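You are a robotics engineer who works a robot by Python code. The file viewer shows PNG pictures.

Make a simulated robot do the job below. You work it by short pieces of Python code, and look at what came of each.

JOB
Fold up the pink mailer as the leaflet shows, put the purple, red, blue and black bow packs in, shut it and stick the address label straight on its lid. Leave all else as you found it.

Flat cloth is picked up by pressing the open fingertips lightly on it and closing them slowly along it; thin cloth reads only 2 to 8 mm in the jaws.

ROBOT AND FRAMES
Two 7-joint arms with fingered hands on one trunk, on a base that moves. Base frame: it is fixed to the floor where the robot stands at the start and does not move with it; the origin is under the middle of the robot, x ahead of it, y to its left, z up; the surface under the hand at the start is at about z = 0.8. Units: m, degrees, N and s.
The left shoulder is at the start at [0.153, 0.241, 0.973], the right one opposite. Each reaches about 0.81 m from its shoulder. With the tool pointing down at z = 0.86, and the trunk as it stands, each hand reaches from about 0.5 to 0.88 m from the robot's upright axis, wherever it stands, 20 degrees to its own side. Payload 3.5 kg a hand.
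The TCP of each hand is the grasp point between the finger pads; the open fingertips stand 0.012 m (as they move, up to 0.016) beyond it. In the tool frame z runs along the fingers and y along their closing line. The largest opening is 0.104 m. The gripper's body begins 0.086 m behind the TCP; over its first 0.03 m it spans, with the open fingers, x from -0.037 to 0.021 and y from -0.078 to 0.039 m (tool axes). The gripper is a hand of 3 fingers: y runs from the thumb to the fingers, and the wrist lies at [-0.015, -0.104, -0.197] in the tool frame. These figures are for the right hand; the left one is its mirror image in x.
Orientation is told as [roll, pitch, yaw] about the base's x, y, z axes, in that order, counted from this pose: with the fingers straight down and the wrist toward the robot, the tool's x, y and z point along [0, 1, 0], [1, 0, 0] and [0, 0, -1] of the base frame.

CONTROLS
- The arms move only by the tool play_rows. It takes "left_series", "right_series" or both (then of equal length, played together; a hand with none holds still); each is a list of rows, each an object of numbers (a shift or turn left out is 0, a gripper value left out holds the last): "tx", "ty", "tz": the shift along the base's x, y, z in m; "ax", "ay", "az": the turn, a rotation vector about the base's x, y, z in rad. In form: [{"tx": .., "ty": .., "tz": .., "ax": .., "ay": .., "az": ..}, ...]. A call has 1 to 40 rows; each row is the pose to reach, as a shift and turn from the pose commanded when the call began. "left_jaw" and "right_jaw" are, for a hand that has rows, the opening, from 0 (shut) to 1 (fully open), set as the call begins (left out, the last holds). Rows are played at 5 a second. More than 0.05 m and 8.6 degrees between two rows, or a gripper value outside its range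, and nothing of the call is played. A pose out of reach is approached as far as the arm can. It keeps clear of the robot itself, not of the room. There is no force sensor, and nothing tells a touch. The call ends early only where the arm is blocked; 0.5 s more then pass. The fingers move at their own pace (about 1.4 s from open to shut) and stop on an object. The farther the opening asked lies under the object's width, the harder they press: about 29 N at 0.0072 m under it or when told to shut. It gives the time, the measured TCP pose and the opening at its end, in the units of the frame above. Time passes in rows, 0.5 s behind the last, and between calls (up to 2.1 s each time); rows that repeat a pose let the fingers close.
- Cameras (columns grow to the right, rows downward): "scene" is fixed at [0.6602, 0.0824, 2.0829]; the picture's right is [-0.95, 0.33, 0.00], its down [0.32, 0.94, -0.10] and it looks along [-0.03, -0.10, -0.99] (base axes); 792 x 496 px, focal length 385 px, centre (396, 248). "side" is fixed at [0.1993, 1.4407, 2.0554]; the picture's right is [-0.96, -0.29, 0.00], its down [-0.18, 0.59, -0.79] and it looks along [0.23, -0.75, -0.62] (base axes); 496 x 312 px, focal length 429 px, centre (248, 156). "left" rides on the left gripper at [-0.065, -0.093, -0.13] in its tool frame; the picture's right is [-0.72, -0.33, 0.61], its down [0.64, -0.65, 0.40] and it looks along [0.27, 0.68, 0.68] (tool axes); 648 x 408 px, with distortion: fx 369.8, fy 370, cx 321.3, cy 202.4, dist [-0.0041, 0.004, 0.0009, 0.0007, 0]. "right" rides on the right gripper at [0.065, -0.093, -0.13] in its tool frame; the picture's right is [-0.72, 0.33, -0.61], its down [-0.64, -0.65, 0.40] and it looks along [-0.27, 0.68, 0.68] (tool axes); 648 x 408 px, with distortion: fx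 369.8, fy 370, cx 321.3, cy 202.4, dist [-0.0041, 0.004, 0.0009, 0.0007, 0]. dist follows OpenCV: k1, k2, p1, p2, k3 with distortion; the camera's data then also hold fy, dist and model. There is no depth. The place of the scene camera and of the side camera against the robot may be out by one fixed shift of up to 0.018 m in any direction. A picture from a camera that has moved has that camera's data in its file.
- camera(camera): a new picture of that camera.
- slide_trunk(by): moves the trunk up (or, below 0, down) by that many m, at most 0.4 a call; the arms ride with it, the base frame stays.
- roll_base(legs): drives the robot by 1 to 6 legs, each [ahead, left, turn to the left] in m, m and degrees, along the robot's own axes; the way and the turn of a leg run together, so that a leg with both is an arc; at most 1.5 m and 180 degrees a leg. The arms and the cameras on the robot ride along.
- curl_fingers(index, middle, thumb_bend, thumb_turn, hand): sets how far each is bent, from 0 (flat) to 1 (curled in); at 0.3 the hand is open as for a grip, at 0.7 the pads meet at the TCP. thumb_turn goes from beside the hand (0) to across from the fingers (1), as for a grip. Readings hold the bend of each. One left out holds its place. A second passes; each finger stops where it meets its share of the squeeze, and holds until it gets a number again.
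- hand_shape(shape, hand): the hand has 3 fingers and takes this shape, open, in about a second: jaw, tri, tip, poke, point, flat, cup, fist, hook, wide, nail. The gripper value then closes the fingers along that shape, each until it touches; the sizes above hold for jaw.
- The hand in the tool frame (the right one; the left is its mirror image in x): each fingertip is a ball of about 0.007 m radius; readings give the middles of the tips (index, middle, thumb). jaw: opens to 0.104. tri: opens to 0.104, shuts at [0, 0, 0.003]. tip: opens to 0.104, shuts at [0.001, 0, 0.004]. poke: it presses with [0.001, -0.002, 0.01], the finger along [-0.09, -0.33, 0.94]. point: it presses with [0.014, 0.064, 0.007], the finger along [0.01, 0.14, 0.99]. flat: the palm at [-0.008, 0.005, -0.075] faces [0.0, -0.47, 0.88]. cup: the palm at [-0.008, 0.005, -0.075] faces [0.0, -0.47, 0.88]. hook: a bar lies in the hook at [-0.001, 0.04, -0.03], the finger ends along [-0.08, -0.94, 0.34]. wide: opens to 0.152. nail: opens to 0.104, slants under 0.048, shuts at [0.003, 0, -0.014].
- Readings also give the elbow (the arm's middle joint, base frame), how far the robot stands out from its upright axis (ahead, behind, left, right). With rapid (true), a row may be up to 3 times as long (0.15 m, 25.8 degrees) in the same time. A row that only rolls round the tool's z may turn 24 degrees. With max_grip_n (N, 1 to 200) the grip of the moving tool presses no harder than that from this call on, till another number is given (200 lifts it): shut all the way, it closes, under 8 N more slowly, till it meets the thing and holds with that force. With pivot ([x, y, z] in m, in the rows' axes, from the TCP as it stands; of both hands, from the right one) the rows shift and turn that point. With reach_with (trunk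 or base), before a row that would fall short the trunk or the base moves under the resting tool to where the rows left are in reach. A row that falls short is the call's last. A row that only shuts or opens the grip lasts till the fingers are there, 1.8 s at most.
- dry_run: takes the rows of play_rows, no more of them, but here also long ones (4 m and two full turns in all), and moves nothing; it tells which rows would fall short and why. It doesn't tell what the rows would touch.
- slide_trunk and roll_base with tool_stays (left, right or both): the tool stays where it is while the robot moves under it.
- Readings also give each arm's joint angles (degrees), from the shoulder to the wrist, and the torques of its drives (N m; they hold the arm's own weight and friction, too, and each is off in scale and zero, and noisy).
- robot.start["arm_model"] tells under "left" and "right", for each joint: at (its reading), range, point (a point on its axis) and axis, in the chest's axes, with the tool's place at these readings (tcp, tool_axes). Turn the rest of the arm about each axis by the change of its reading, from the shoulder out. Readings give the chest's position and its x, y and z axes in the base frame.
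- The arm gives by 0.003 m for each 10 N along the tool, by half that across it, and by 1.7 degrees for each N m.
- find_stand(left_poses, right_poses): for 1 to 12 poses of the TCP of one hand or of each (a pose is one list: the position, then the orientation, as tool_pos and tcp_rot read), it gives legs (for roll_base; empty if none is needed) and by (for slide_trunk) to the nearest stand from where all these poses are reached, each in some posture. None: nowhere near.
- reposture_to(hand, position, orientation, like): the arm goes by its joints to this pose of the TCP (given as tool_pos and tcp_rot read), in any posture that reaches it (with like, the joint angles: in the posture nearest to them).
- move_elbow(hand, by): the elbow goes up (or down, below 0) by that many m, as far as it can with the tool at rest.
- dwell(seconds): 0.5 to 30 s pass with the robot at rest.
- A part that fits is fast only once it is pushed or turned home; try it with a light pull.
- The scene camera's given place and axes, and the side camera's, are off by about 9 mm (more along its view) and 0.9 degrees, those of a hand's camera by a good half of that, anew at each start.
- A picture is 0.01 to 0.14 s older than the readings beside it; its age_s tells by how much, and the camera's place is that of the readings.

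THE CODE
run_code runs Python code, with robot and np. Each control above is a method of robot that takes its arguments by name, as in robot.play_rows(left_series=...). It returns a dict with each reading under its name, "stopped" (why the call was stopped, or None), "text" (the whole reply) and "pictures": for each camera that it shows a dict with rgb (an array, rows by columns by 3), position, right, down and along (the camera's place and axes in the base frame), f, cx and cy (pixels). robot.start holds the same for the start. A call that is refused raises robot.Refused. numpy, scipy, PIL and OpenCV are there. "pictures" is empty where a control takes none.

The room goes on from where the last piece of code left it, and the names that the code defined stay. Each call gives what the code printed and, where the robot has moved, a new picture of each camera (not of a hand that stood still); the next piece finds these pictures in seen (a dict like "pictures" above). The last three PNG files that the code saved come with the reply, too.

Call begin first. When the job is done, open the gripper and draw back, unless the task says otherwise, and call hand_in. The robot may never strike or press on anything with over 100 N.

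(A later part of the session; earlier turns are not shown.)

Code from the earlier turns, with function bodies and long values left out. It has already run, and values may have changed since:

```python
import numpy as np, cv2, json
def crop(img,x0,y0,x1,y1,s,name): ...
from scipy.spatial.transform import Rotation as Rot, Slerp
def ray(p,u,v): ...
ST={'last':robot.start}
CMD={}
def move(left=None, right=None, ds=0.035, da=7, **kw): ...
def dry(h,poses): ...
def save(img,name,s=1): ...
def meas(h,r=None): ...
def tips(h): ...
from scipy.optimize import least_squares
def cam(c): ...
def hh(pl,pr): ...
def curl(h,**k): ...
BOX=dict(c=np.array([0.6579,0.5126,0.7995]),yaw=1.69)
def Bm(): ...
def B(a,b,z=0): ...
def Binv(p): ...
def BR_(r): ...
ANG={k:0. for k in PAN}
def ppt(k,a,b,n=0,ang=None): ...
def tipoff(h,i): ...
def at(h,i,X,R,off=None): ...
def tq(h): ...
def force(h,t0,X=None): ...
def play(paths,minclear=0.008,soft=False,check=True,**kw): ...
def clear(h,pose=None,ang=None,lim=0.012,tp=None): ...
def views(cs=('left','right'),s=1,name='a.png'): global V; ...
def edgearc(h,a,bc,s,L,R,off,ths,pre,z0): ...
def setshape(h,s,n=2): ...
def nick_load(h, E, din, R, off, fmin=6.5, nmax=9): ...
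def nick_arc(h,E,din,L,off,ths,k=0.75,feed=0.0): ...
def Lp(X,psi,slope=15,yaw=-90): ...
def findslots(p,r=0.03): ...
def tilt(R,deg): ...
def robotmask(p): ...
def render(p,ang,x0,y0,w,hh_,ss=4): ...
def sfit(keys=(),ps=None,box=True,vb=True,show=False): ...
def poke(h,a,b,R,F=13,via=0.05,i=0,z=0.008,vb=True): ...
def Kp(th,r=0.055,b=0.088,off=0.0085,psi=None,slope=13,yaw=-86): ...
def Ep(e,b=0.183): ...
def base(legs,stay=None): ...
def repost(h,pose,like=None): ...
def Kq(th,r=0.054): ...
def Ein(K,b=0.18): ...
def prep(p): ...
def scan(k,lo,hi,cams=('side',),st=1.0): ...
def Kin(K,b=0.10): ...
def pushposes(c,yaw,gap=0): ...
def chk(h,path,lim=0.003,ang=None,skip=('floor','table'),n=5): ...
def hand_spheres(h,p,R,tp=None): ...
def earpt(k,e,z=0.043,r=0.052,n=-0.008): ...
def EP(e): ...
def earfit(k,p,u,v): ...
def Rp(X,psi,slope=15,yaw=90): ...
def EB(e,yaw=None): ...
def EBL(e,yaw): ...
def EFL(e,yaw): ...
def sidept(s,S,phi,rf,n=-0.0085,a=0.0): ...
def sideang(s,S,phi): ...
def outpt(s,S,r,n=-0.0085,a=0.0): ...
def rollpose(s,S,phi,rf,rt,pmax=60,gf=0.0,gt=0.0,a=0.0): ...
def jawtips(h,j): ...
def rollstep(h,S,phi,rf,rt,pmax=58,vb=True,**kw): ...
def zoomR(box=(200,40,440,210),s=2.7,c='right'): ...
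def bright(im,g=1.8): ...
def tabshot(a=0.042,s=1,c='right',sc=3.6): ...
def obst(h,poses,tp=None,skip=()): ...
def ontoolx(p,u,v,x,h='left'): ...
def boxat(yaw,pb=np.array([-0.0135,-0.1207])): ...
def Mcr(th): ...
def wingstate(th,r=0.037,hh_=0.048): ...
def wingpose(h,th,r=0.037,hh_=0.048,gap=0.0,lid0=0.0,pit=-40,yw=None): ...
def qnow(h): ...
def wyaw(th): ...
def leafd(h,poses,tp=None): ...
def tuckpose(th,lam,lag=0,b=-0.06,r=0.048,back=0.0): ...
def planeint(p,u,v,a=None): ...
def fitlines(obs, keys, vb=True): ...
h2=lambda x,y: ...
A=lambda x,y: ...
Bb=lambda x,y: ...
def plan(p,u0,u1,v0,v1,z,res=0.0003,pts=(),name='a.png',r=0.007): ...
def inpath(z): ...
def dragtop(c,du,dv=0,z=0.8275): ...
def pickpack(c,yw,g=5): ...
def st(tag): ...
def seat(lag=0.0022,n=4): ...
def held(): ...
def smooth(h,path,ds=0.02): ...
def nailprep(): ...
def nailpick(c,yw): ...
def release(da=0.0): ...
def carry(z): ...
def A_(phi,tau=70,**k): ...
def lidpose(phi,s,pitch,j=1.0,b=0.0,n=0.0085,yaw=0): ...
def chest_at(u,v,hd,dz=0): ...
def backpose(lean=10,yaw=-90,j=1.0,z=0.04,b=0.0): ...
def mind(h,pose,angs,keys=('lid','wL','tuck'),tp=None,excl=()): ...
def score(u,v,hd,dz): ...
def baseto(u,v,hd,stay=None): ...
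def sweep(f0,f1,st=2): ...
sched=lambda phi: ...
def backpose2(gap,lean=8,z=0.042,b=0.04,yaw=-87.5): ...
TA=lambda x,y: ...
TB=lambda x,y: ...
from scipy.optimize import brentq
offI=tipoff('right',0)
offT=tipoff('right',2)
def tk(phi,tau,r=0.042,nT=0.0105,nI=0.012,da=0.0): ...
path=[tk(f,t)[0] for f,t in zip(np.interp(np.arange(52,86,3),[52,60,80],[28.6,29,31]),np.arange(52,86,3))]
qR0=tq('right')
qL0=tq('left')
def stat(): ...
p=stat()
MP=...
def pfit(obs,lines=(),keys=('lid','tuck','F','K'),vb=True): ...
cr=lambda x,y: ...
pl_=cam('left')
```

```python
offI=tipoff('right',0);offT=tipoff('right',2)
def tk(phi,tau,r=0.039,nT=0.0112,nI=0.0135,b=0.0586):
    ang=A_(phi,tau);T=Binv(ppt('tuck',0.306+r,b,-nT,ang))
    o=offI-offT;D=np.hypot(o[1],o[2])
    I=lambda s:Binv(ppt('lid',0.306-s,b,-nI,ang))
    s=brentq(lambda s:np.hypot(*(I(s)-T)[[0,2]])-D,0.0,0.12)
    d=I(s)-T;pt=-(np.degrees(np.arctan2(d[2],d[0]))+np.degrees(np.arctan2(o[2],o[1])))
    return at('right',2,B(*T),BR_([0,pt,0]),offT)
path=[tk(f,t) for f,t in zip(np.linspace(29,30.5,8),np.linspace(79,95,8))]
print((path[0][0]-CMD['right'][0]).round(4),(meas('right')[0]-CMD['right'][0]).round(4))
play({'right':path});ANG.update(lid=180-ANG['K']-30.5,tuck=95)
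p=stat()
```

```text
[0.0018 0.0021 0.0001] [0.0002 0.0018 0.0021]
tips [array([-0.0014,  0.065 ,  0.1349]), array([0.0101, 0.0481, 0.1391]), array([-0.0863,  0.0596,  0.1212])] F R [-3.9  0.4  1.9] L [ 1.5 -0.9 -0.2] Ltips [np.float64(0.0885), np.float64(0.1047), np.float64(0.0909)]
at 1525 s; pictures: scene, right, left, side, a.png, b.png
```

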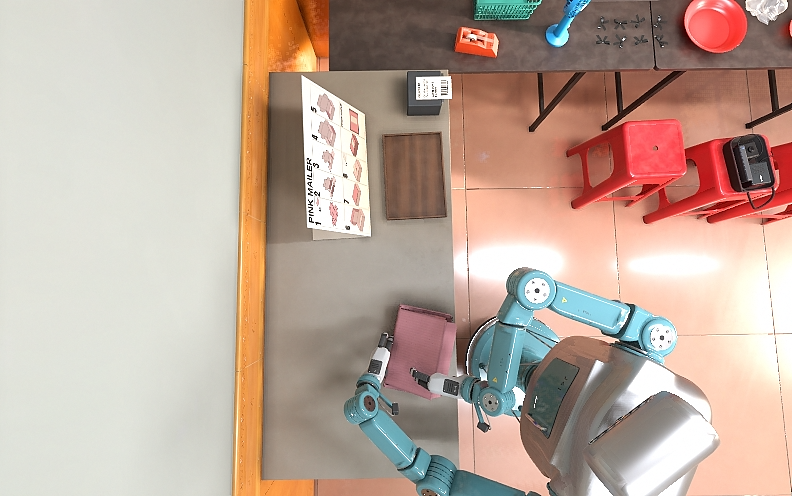

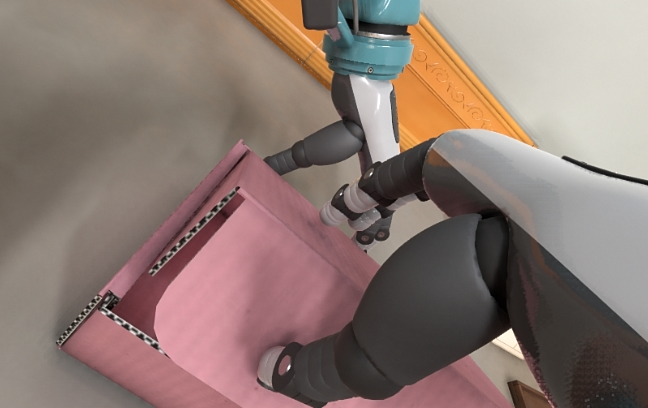

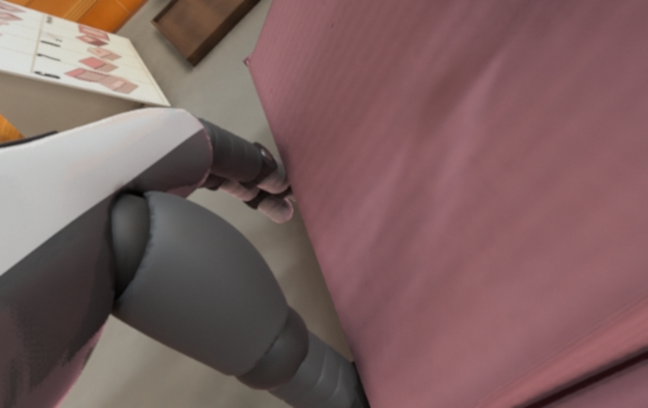

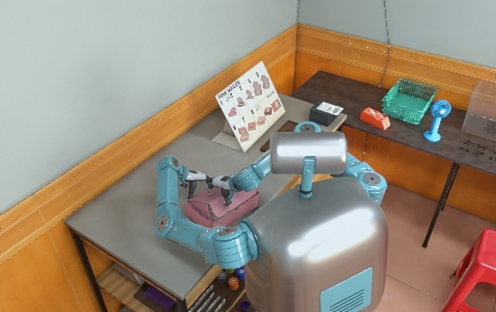

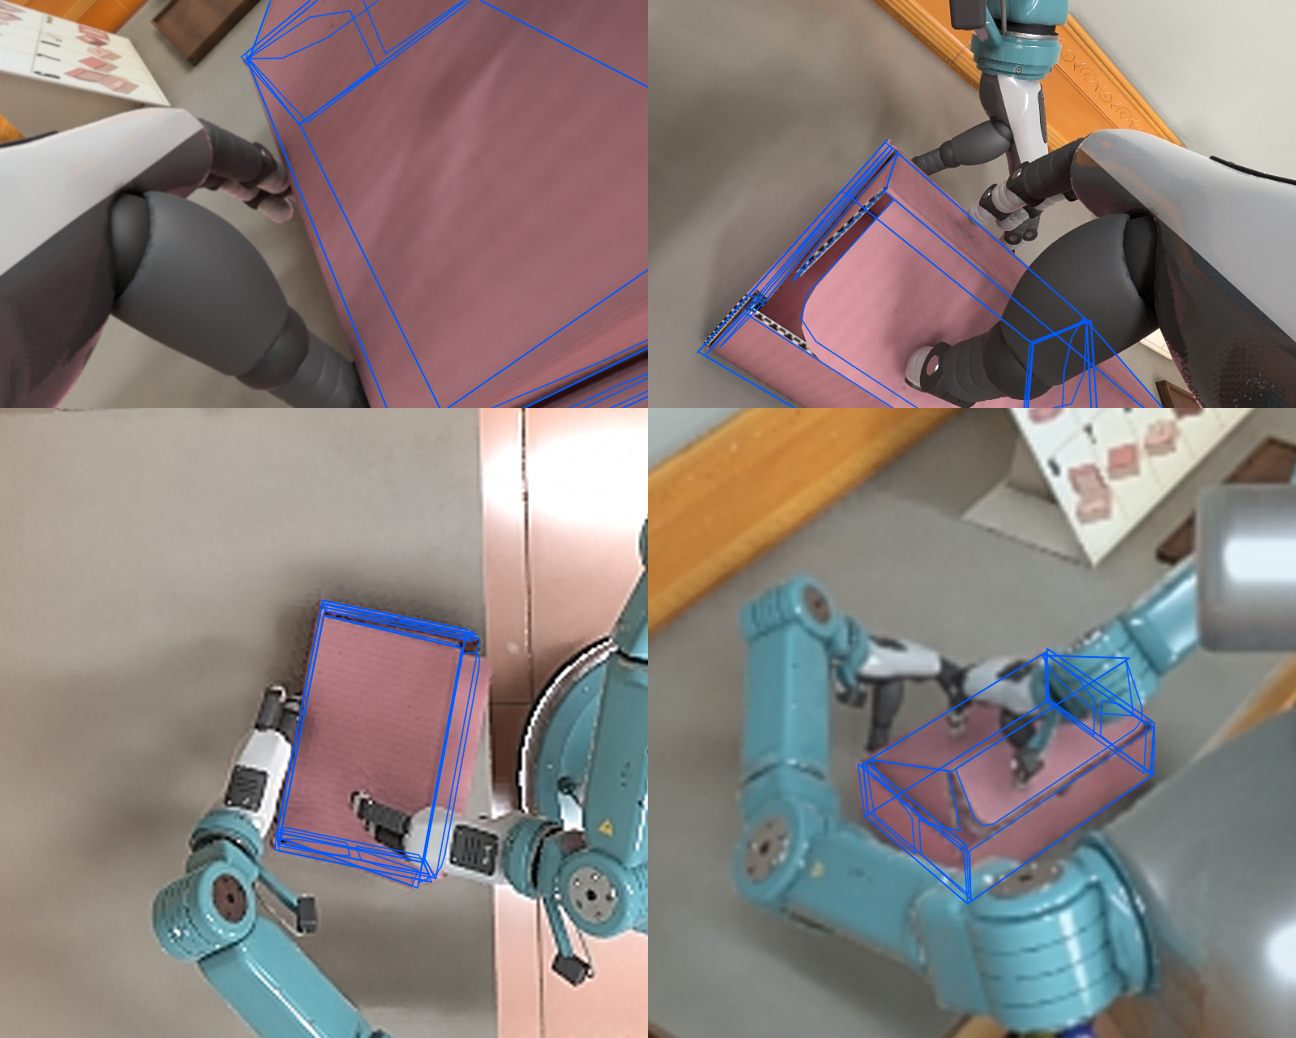

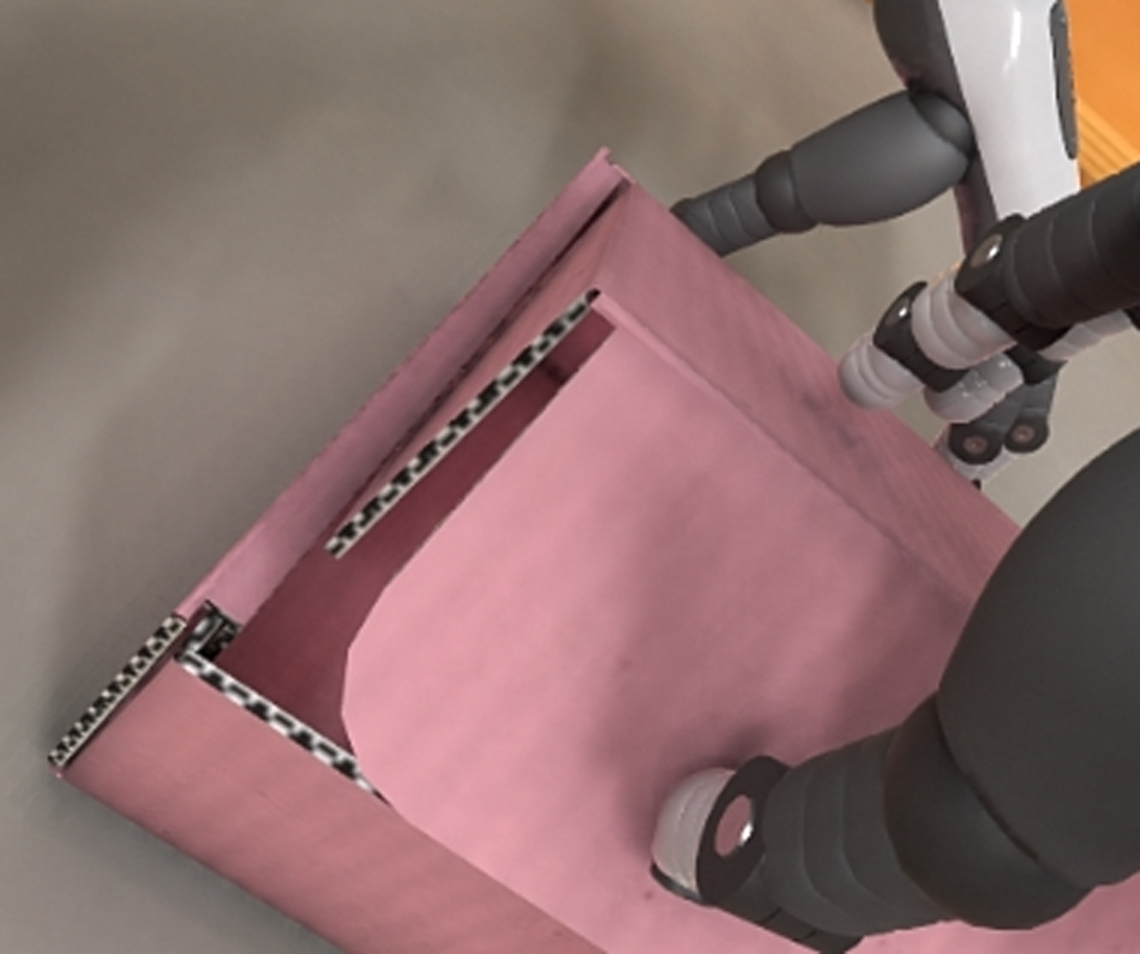

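```python
pl_=cam('left')
pfit([(p,k,cr(*xy)) for k,xy in {'lc':(595,290),'root':(615,328),'v1':(385,588),'v2':(348,652),'v3':(343,717),'v4':(361,778),'v5':(411,824),'Ft':(180,658),'Sb':(603,148),'Sf':(177,612),'S0':(50,762)}.items()]+[(pl_,'SRb',(244,62))],[(pl_,'K',(0.1515,-0.1),(0.1515,0.1),-0.0012,[(250,72),(292,195),(366,395)])])
print([Binv(t).round(4) for t in tips('right')],clear('right',meas('right'),None,0.02),ST['last']['right_fingertips'])
print('edge L/R',Binv(ppt('tuck',0.373,0.08)),Binv(ppt('tuck',0.373,-0.08)))
views()
```

```text
shift [ 2.2  0.7 -0.6] {'lid': np.float64(57.8), 'tuck': np.float64(83.8), 'F': np.float64(86.5), 'K': np.float64(92.4)} phi 29.8 rms 1.06 
 edge [-0.0969  0.      0.0946] rim [-0.084  -0.      0.0724] crease [-0.0575  0.      0.1487]
[array([-0.0043,  0.0642,  0.1349]), array([0.0074, 0.0475, 0.1391]), array([-0.0891,  0.058 ,  0.1212])] ['lid-idx13 6', 'tuck-thb25 1'] [[0.006, 0.0475, 0.0053], [-0.0109, 0.0595, 0.0032], [0.001, -0.0385, 0.0039]]
edge L/R [-0.0969  0.08    0.0946] [-0.0969 -0.08    0.0946]
at 1525 s; pictures: a.png
```

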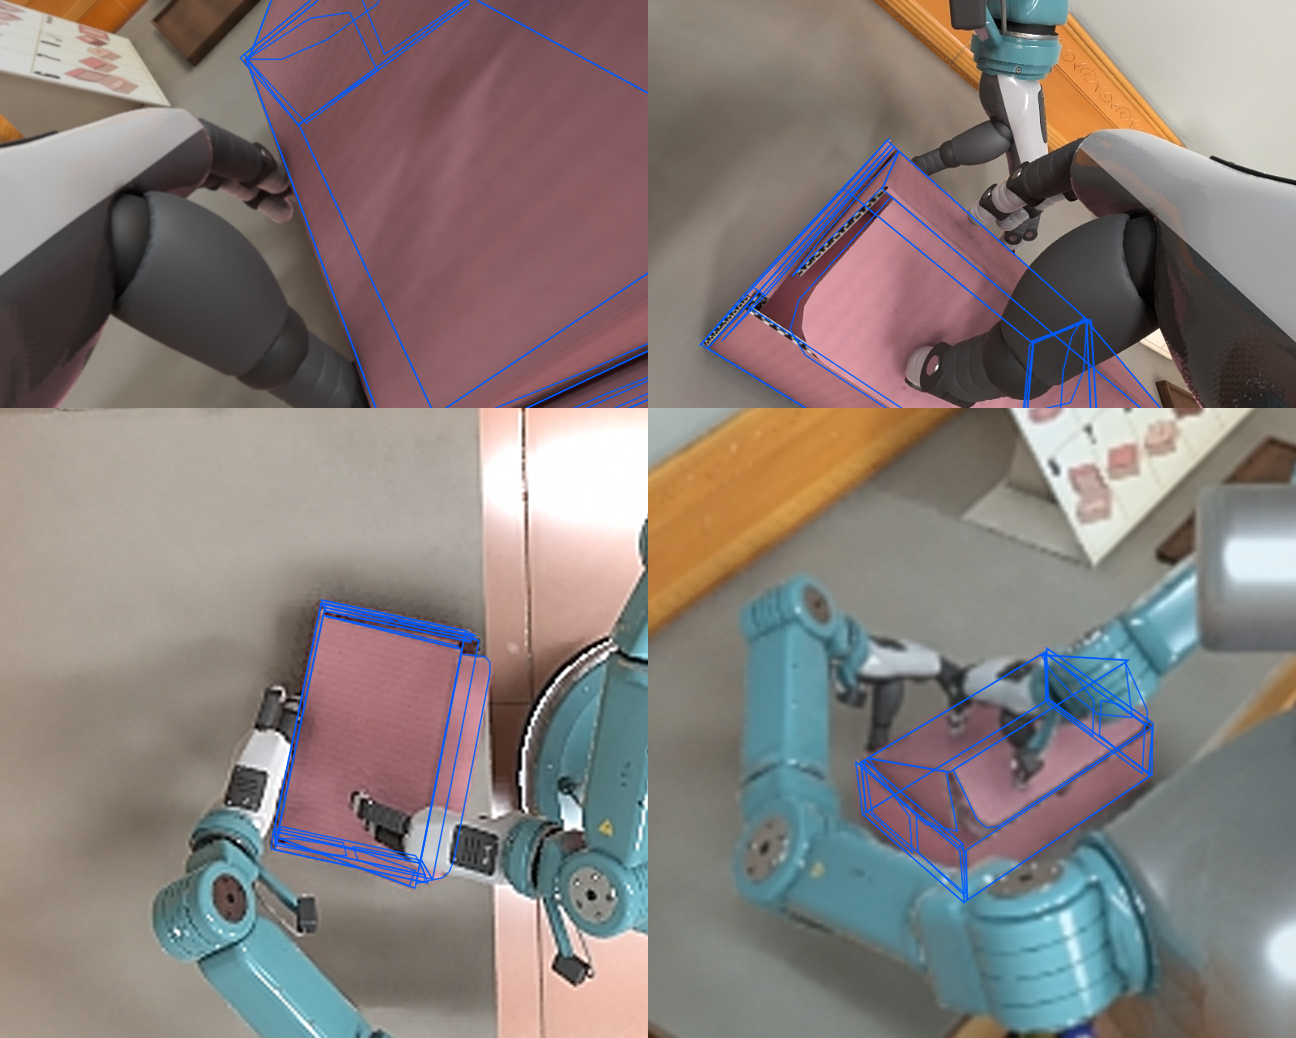

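```python
def nudge(da,dz,dp=0.0,ds=0.002):
    p0,R=CMD['right'];X=p0+R@tipoff('right',2)
    R2=Rot.from_rotvec(Bm()@[0,1,0]*np.radians(dp)).as_matrix()@R
    move(right=(X+Bm()@[da,0,dz]-R2@tipoff('right',2),R2),ds=ds,da=1.5)
nudge(0.011,-0.0035,1.0)
p=stat()
```

```text
tips [array([0.008 , 0.0638, 0.1293]), array([0.0198, 0.0471, 0.1332]), array([-0.0783,  0.0577,  0.1173])] F R [-3.5  1.   0.3] L [ 2.8 -1.2 -0.9] Ltips [np.float64(0.0858), np.float64(0.1028), np.float64(0.0875)]
at 1528 s; pictures: scene, right, left, side, a.png, b.png
```

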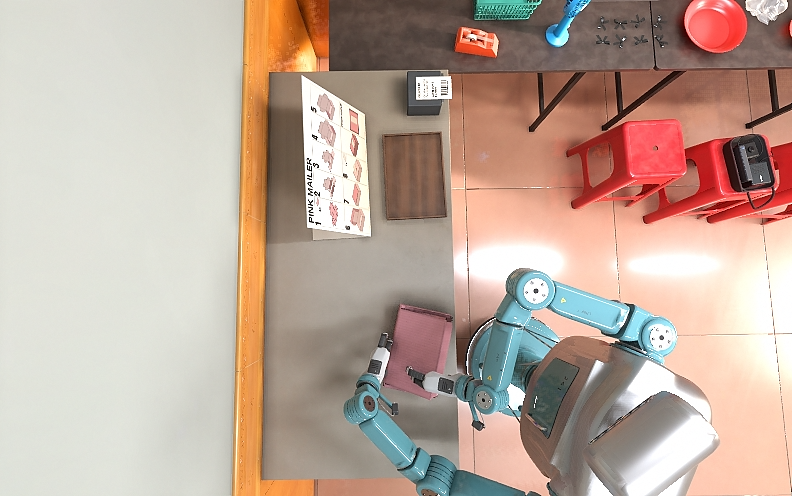

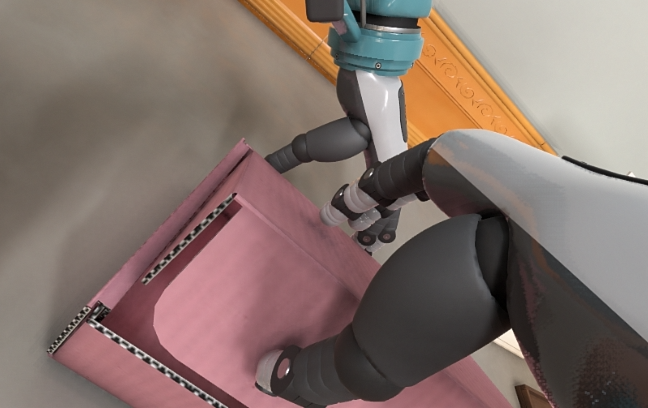

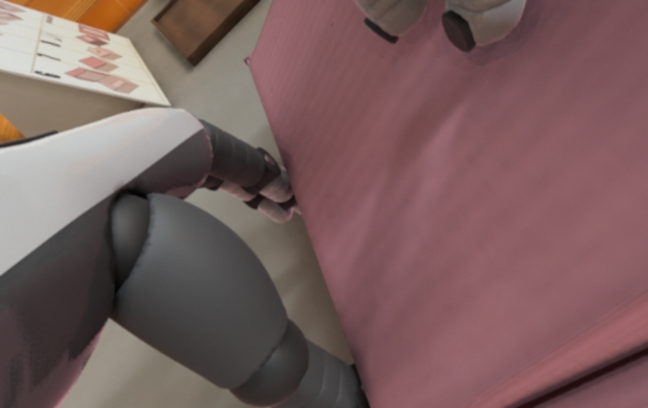

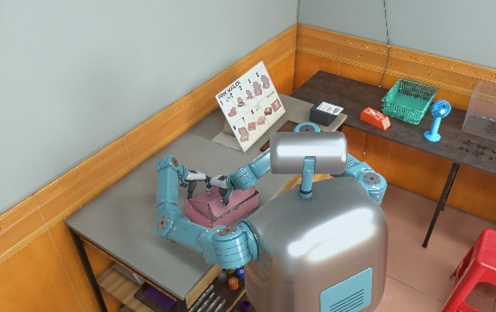

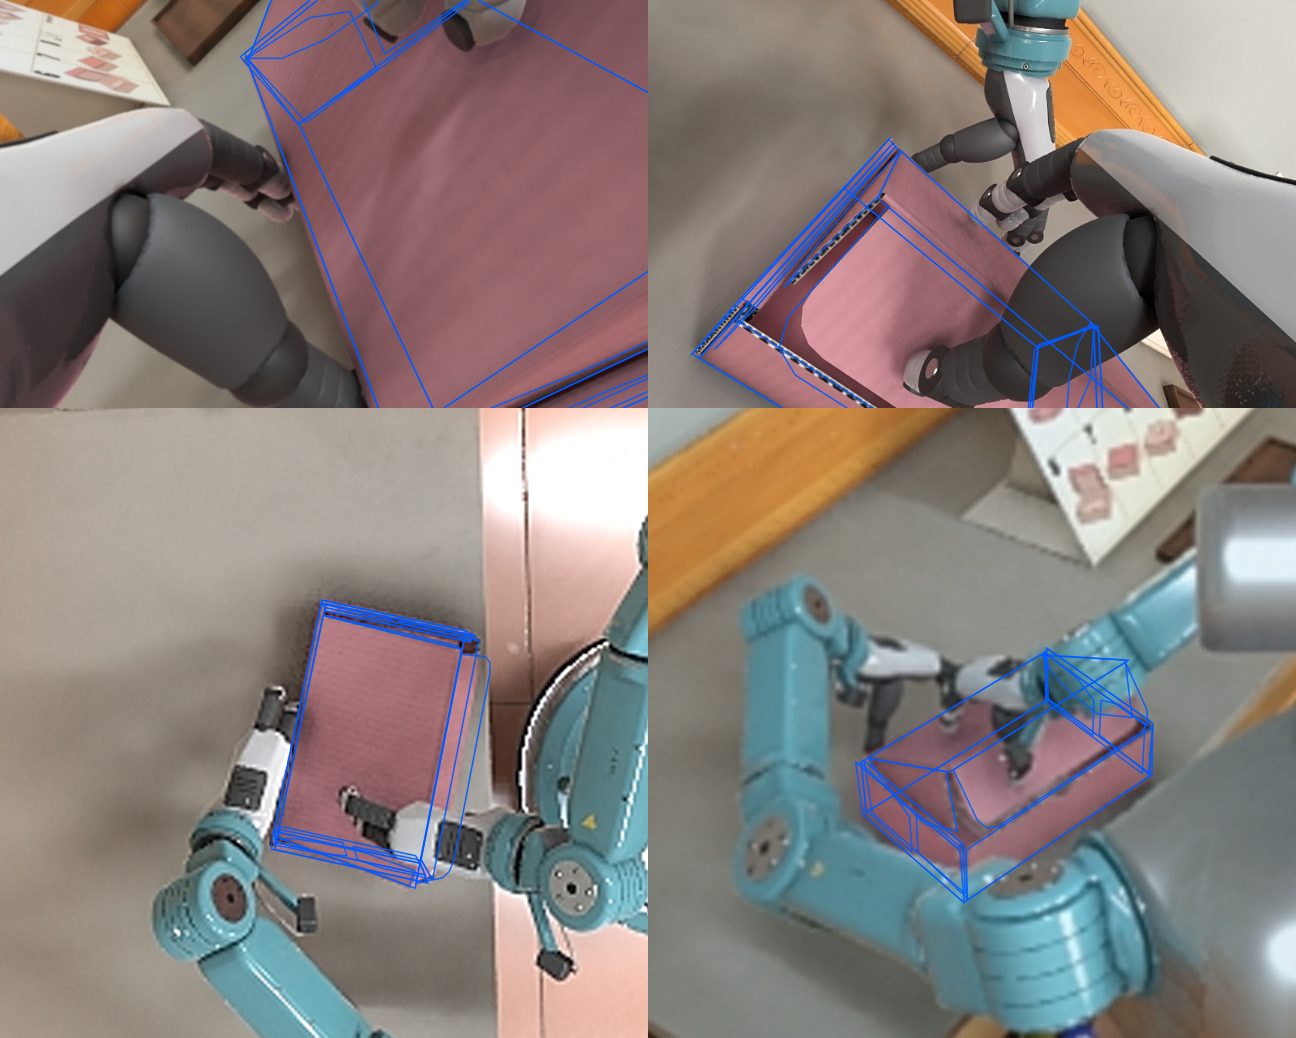

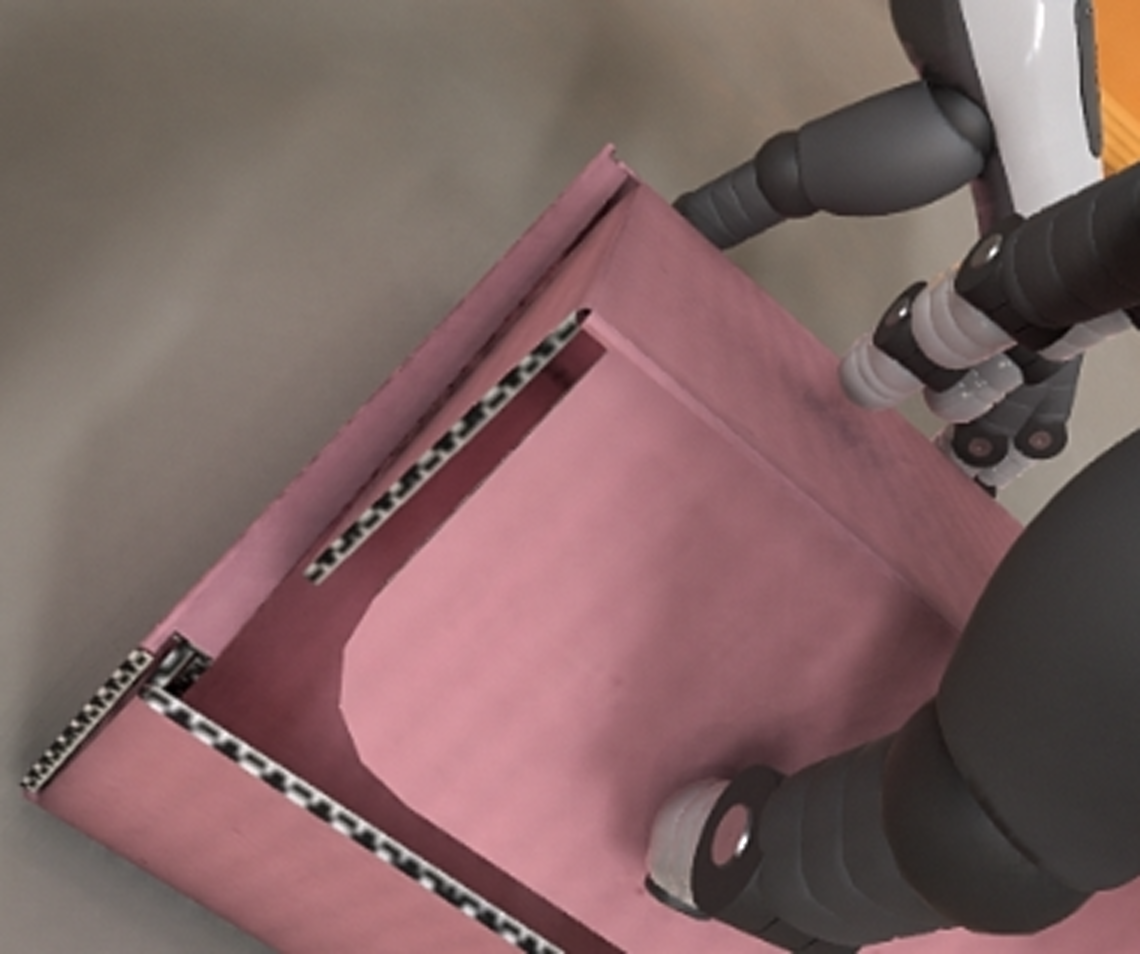

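```python
pl_=cam('left')
pfit([(p,k,cr(*xy)) for k,xy in {'lc':(585,310),'root':(607,349),'v1':(378,592),'v2':(344,650),'v3':(339,710),'v4':(359,765),'v5':(409,809),'Ft':(143,692),'Sb':(611,144),'Sf':(143,647),'S0':(23,786)}.items()]+[(pl_,'SRb',(244,61))],[(pl_,'K',(0.1515,-0.1),(0.1515,0.1),-0.0012,[(251,70),(294,195),(366,395)])])
print([Binv(t).round(4) for t in tips('right')],clear('right',meas('right'),None,0.02),ST['last']['right_fingertips'],ST['last']['left_fingertips'])
```

```text
shift [-0.   0.2 -0.4] {'lid': np.float64(57.0), 'tuck': np.float64(95.2), 'F': np.float64(86.4), 'K': np.float64(92.8)} phi 30.2 rms 1.04 
 edge [-0.0858  0.      0.089 ] rim [-0.084  -0.      0.0724] crease [-0.0575 -0.      0.1497]
[array([0.0076, 0.0637, 0.1293]), array([0.0195, 0.047 , 0.1332]), array([-0.0787,  0.057 ,  0.1173])] ['lid-idx13 7', 'tuck-thb25 -3'] [[0.006, 0.0475, 0.0053], [-0.0109, 0.0595, 0.0032], [0.0012, -0.0397, 0.0038]] [[-0.0062, 0.0514, 0.0038], [0.0107, 0.059, 0.0038], [-0.0005, -0.0593, 0.0008]]
at 1530 s; pictures: none, as the robot has not moved
```

```python
nudge(0.005,-0.002,0.5);nudge(0.0005,-0.008,-2)
ANG.update(lid=180-ANG['K']-26.5,tuck=101)
p=stat()
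```

```text
tips [array([0.0123, 0.064 , 0.1199]), array([0.024 , 0.0473, 0.124 ]), array([-0.0742,  0.0559,  0.1058])] F R [-5.3  0.   2. ] L [ 4.1 -1.4 -1.2] Ltips [np.float64(0.0872), np.float64(0.1047), np.float64(0.0884)]
at 1536 s; pictures: scene, right, left, side, a.png, b.png
```

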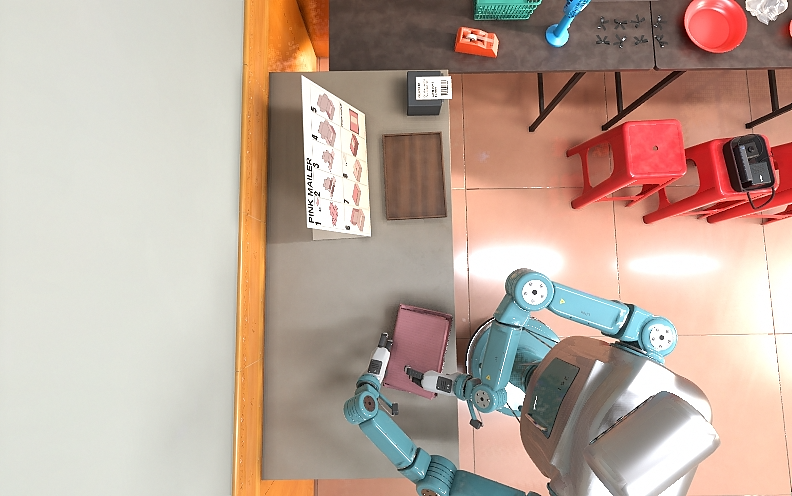

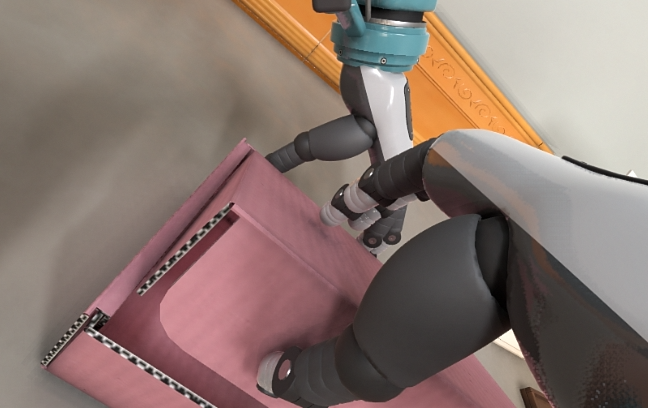

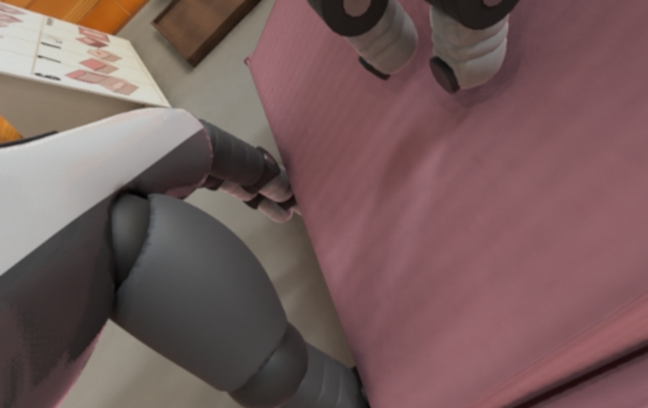

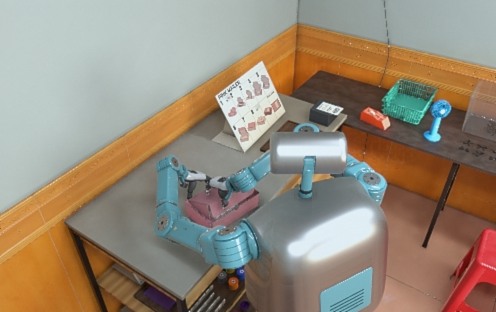

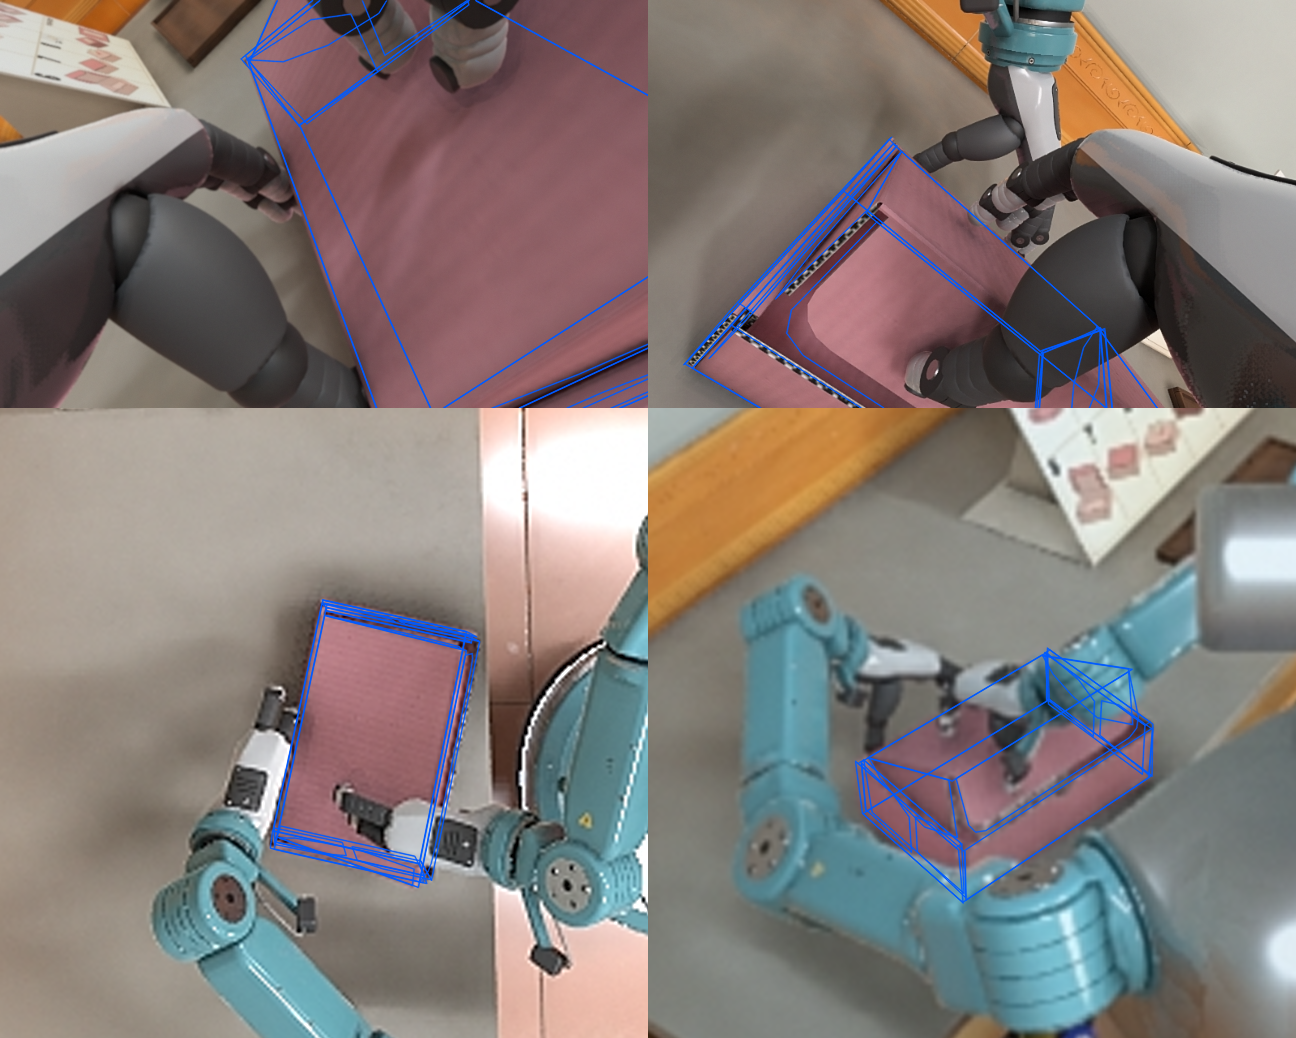

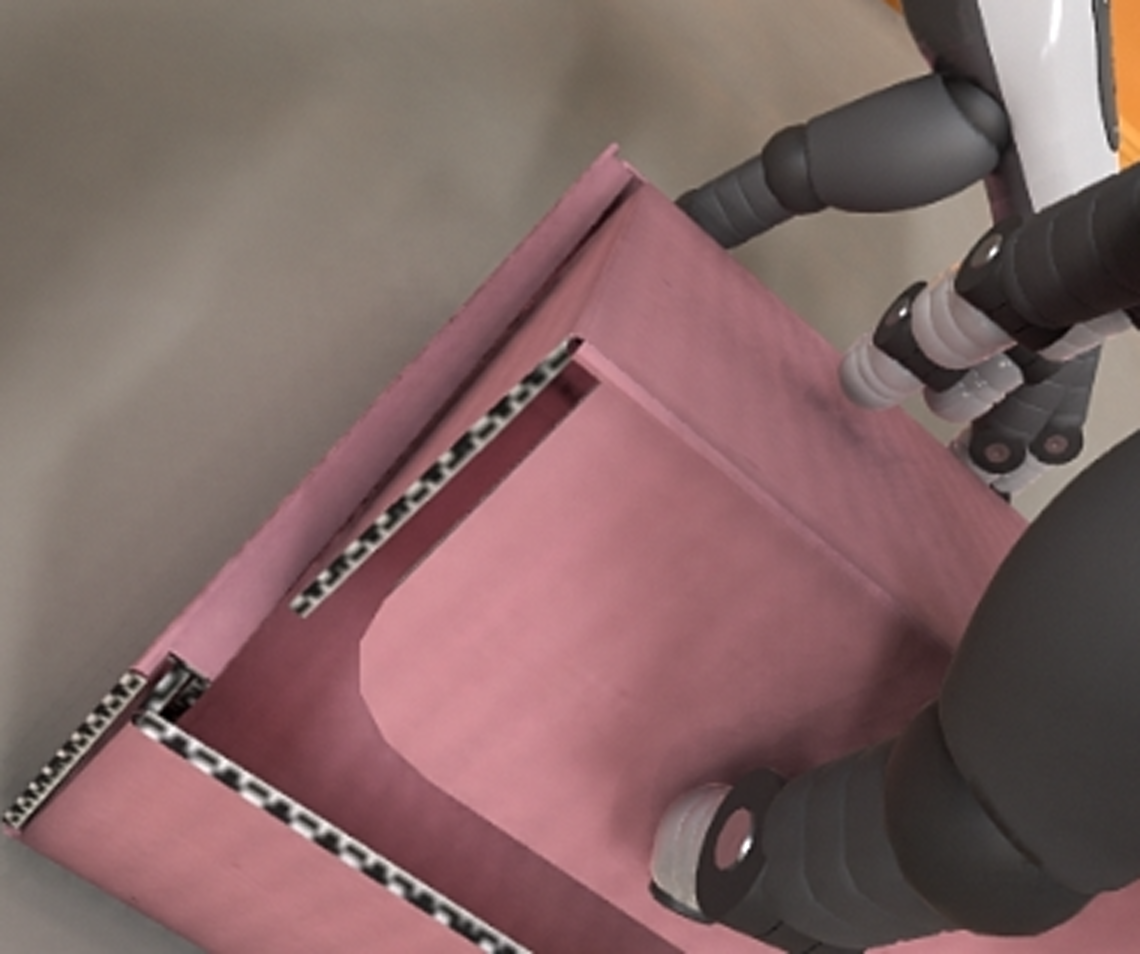

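```python
pl_=cam('left')
pfit([(p,k,cr(*xy)) for k,xy in {'lc':(577,338),'root':(600,380),'v1':(386,597),'v2':(360,642),'v3':(361,694),'v4':(384,740),'v5':(433,784),'Ft':(134,718),'Sb':(615,143),'Sf':(133,668),'S0':(3,824)}.items()]+[(pl_,'SRb',(244,61))],[(pl_,'K',(0.1515,-0.1),(0.1515,0.1),-0.0012,[(251,70),(294,195),(366,395)])])
print([Binv(t).round(4) for t in tips('right')],clear('right',meas('right'),None,0.02))
```

```text
shift [-0.2 -0.4 -0.2] {'lid': np.float64(59.2), 'tuck': np.float64(105.7), 'F': np.float64(86.3), 'K': np.float64(92.7)} phi 28.1 rms 0.98 
 edge [-0.0745  0.      0.0793] rim [-0.0841  0.      0.0724] crease [-0.0601  0.      0.1447]
[array([0.0123, 0.0645, 0.1199]), array([0.0241, 0.0478, 0.124 ]), array([-0.0742,  0.0561,  0.1058])] ['lid-idx13 4', 'tuck-thb25 -3']
at 1538 s; pictures: none, as the robot has not moved
```

```python
nudge(-0.0045,-0.014,-5.7)
ANG.update(lid=180-ANG['K']-22.3,tuck=102)
p=stat()
```

```text
tips [array([0.006 , 0.0642, 0.1155]), array([0.0173, 0.0475, 0.1208]), array([-0.0775,  0.0573,  0.0939])] F R [-3.6  0.7  0.8] L [ 3.2 -0.8 -0.7] Ltips [np.float64(0.0874), np.float64(0.1046), np.float64(0.0869)]
at 1543 s; pictures: scene, right, side, a.png, b.png
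```

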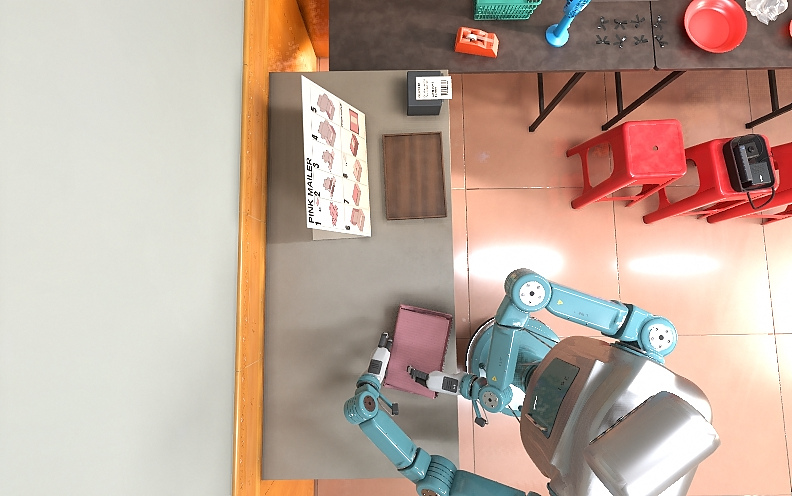

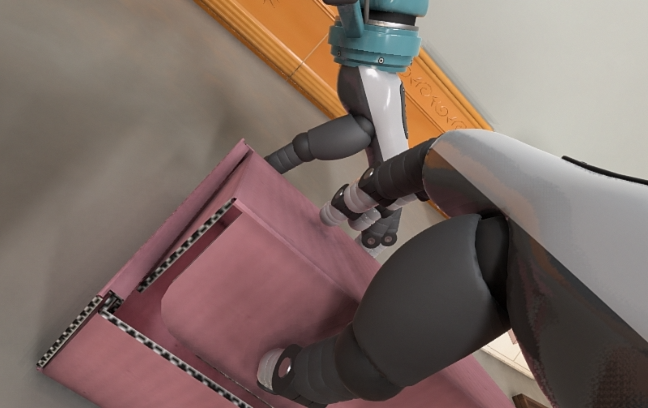

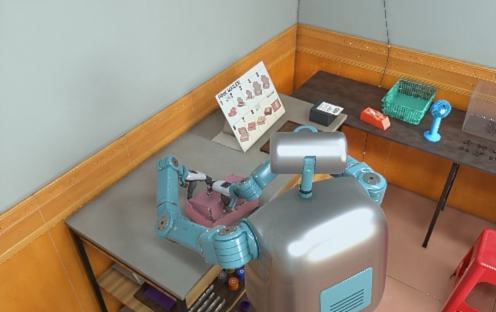

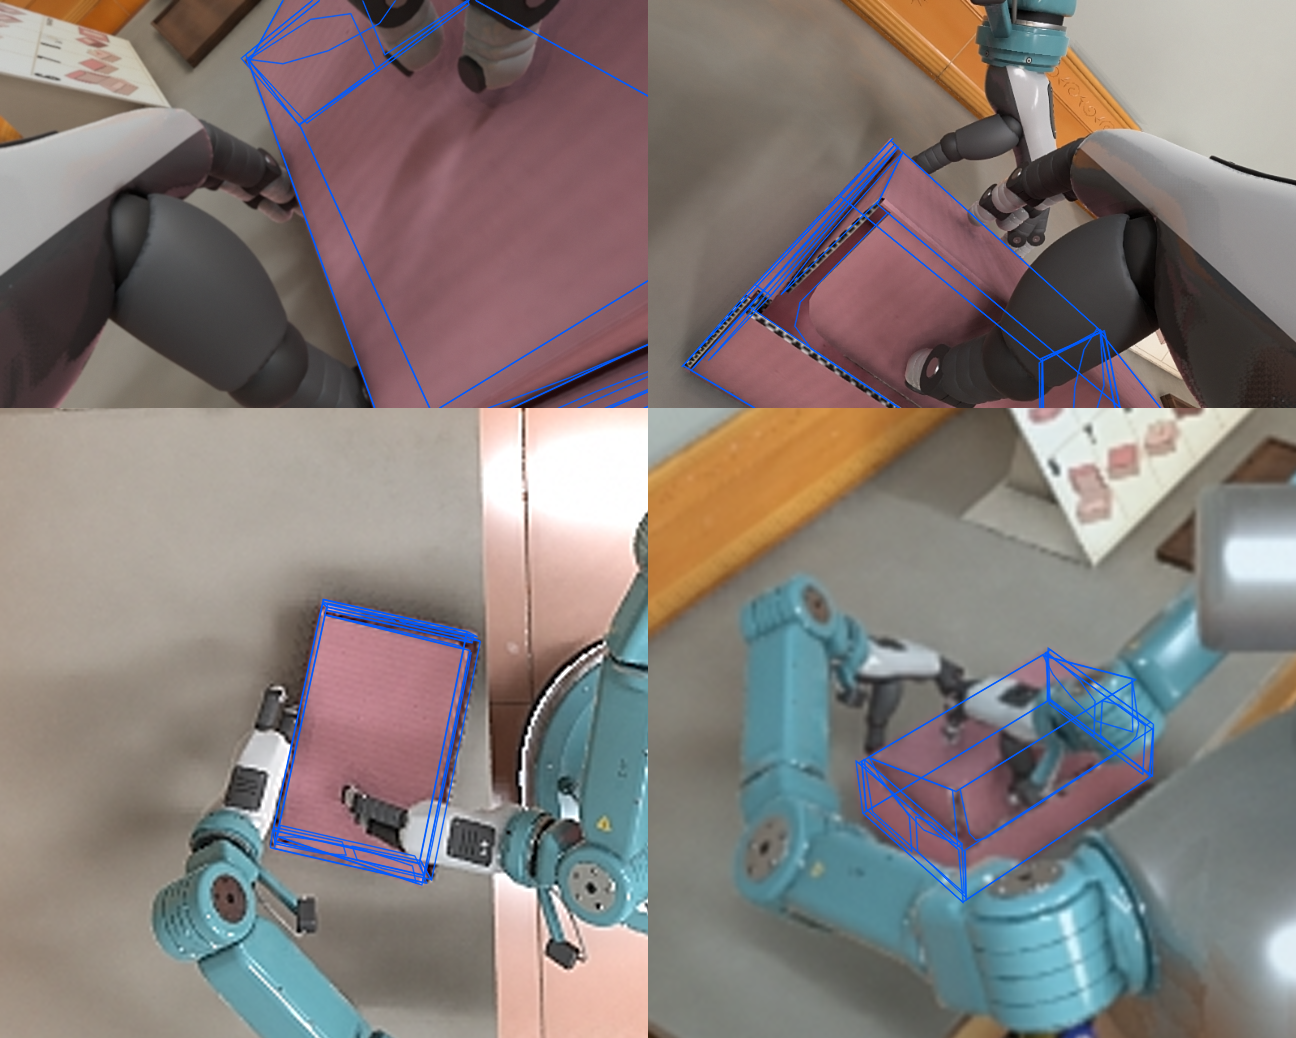

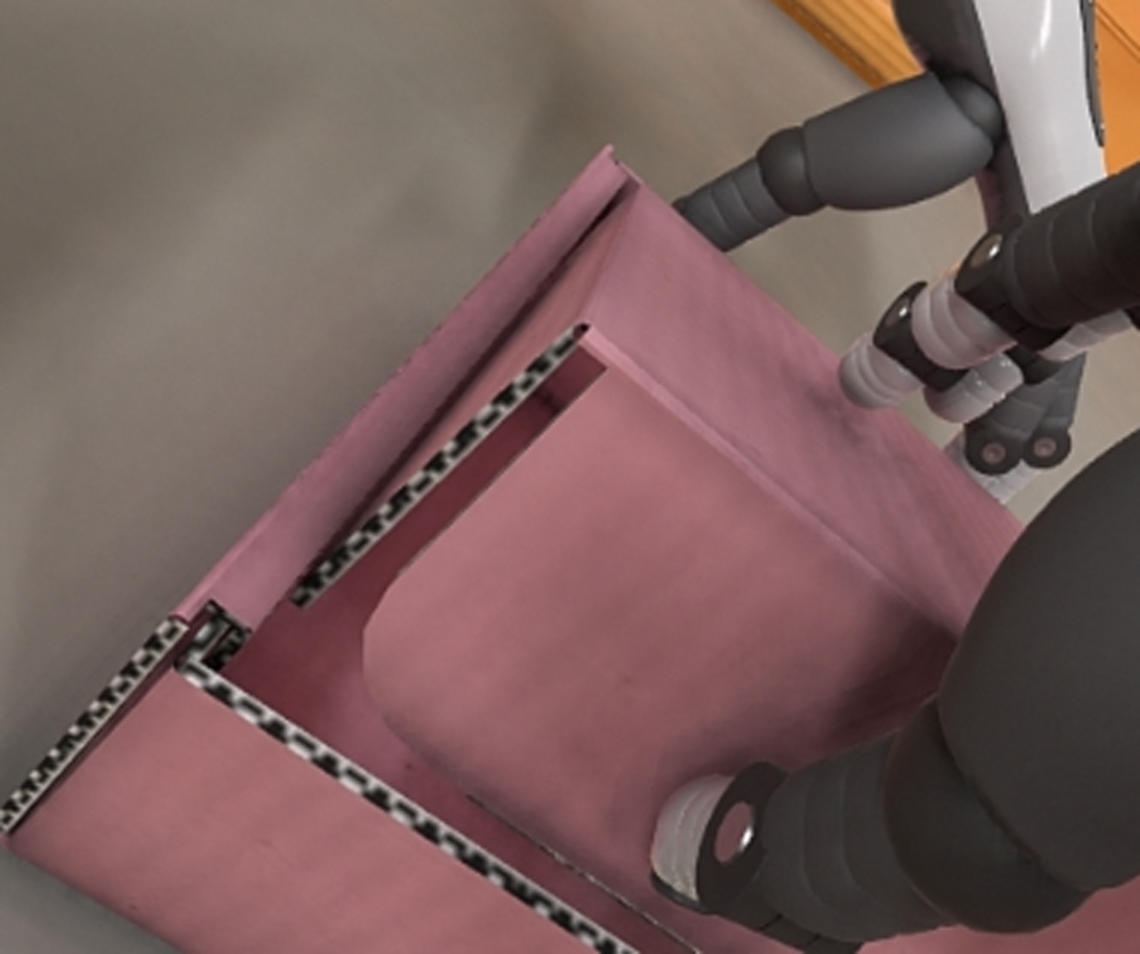

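```python
nudge(-0.003,-0.007,-1.5)
print([Binv(t).round(4) for t in tips('right')])
X=CMD['right'][0]+CMD['right'][1]@tipoff('right',0)
pa=cam('right')
curl('right',thumb_bend=0.33)
ANG.update(lid=180-ANG['K']-20,tuck=96)
p=stat();save(np.hstack([pa['rgb'][90:,:420],p['rgb'][90:,:420]]),'b.png',2)
```

```text
[array([0.0027, 0.0653, 0.1104]), array([0.0139, 0.0487, 0.1161]), array([-0.0789,  0.0592,  0.0856])]
tips [array([0.0029, 0.0654, 0.1103]), array([0.0141, 0.0487, 0.116 ]), array([-0.0853,  0.0536,  0.0834])] F R [-0.7  0.6 -1.2] L [0.9 0.2 0.4] Ltips [np.float64(0.0862), np.float64(0.1032), np.float64(0.0856)]
at 1550 s; pictures: scene, right, left, side, a.png, b.png
```

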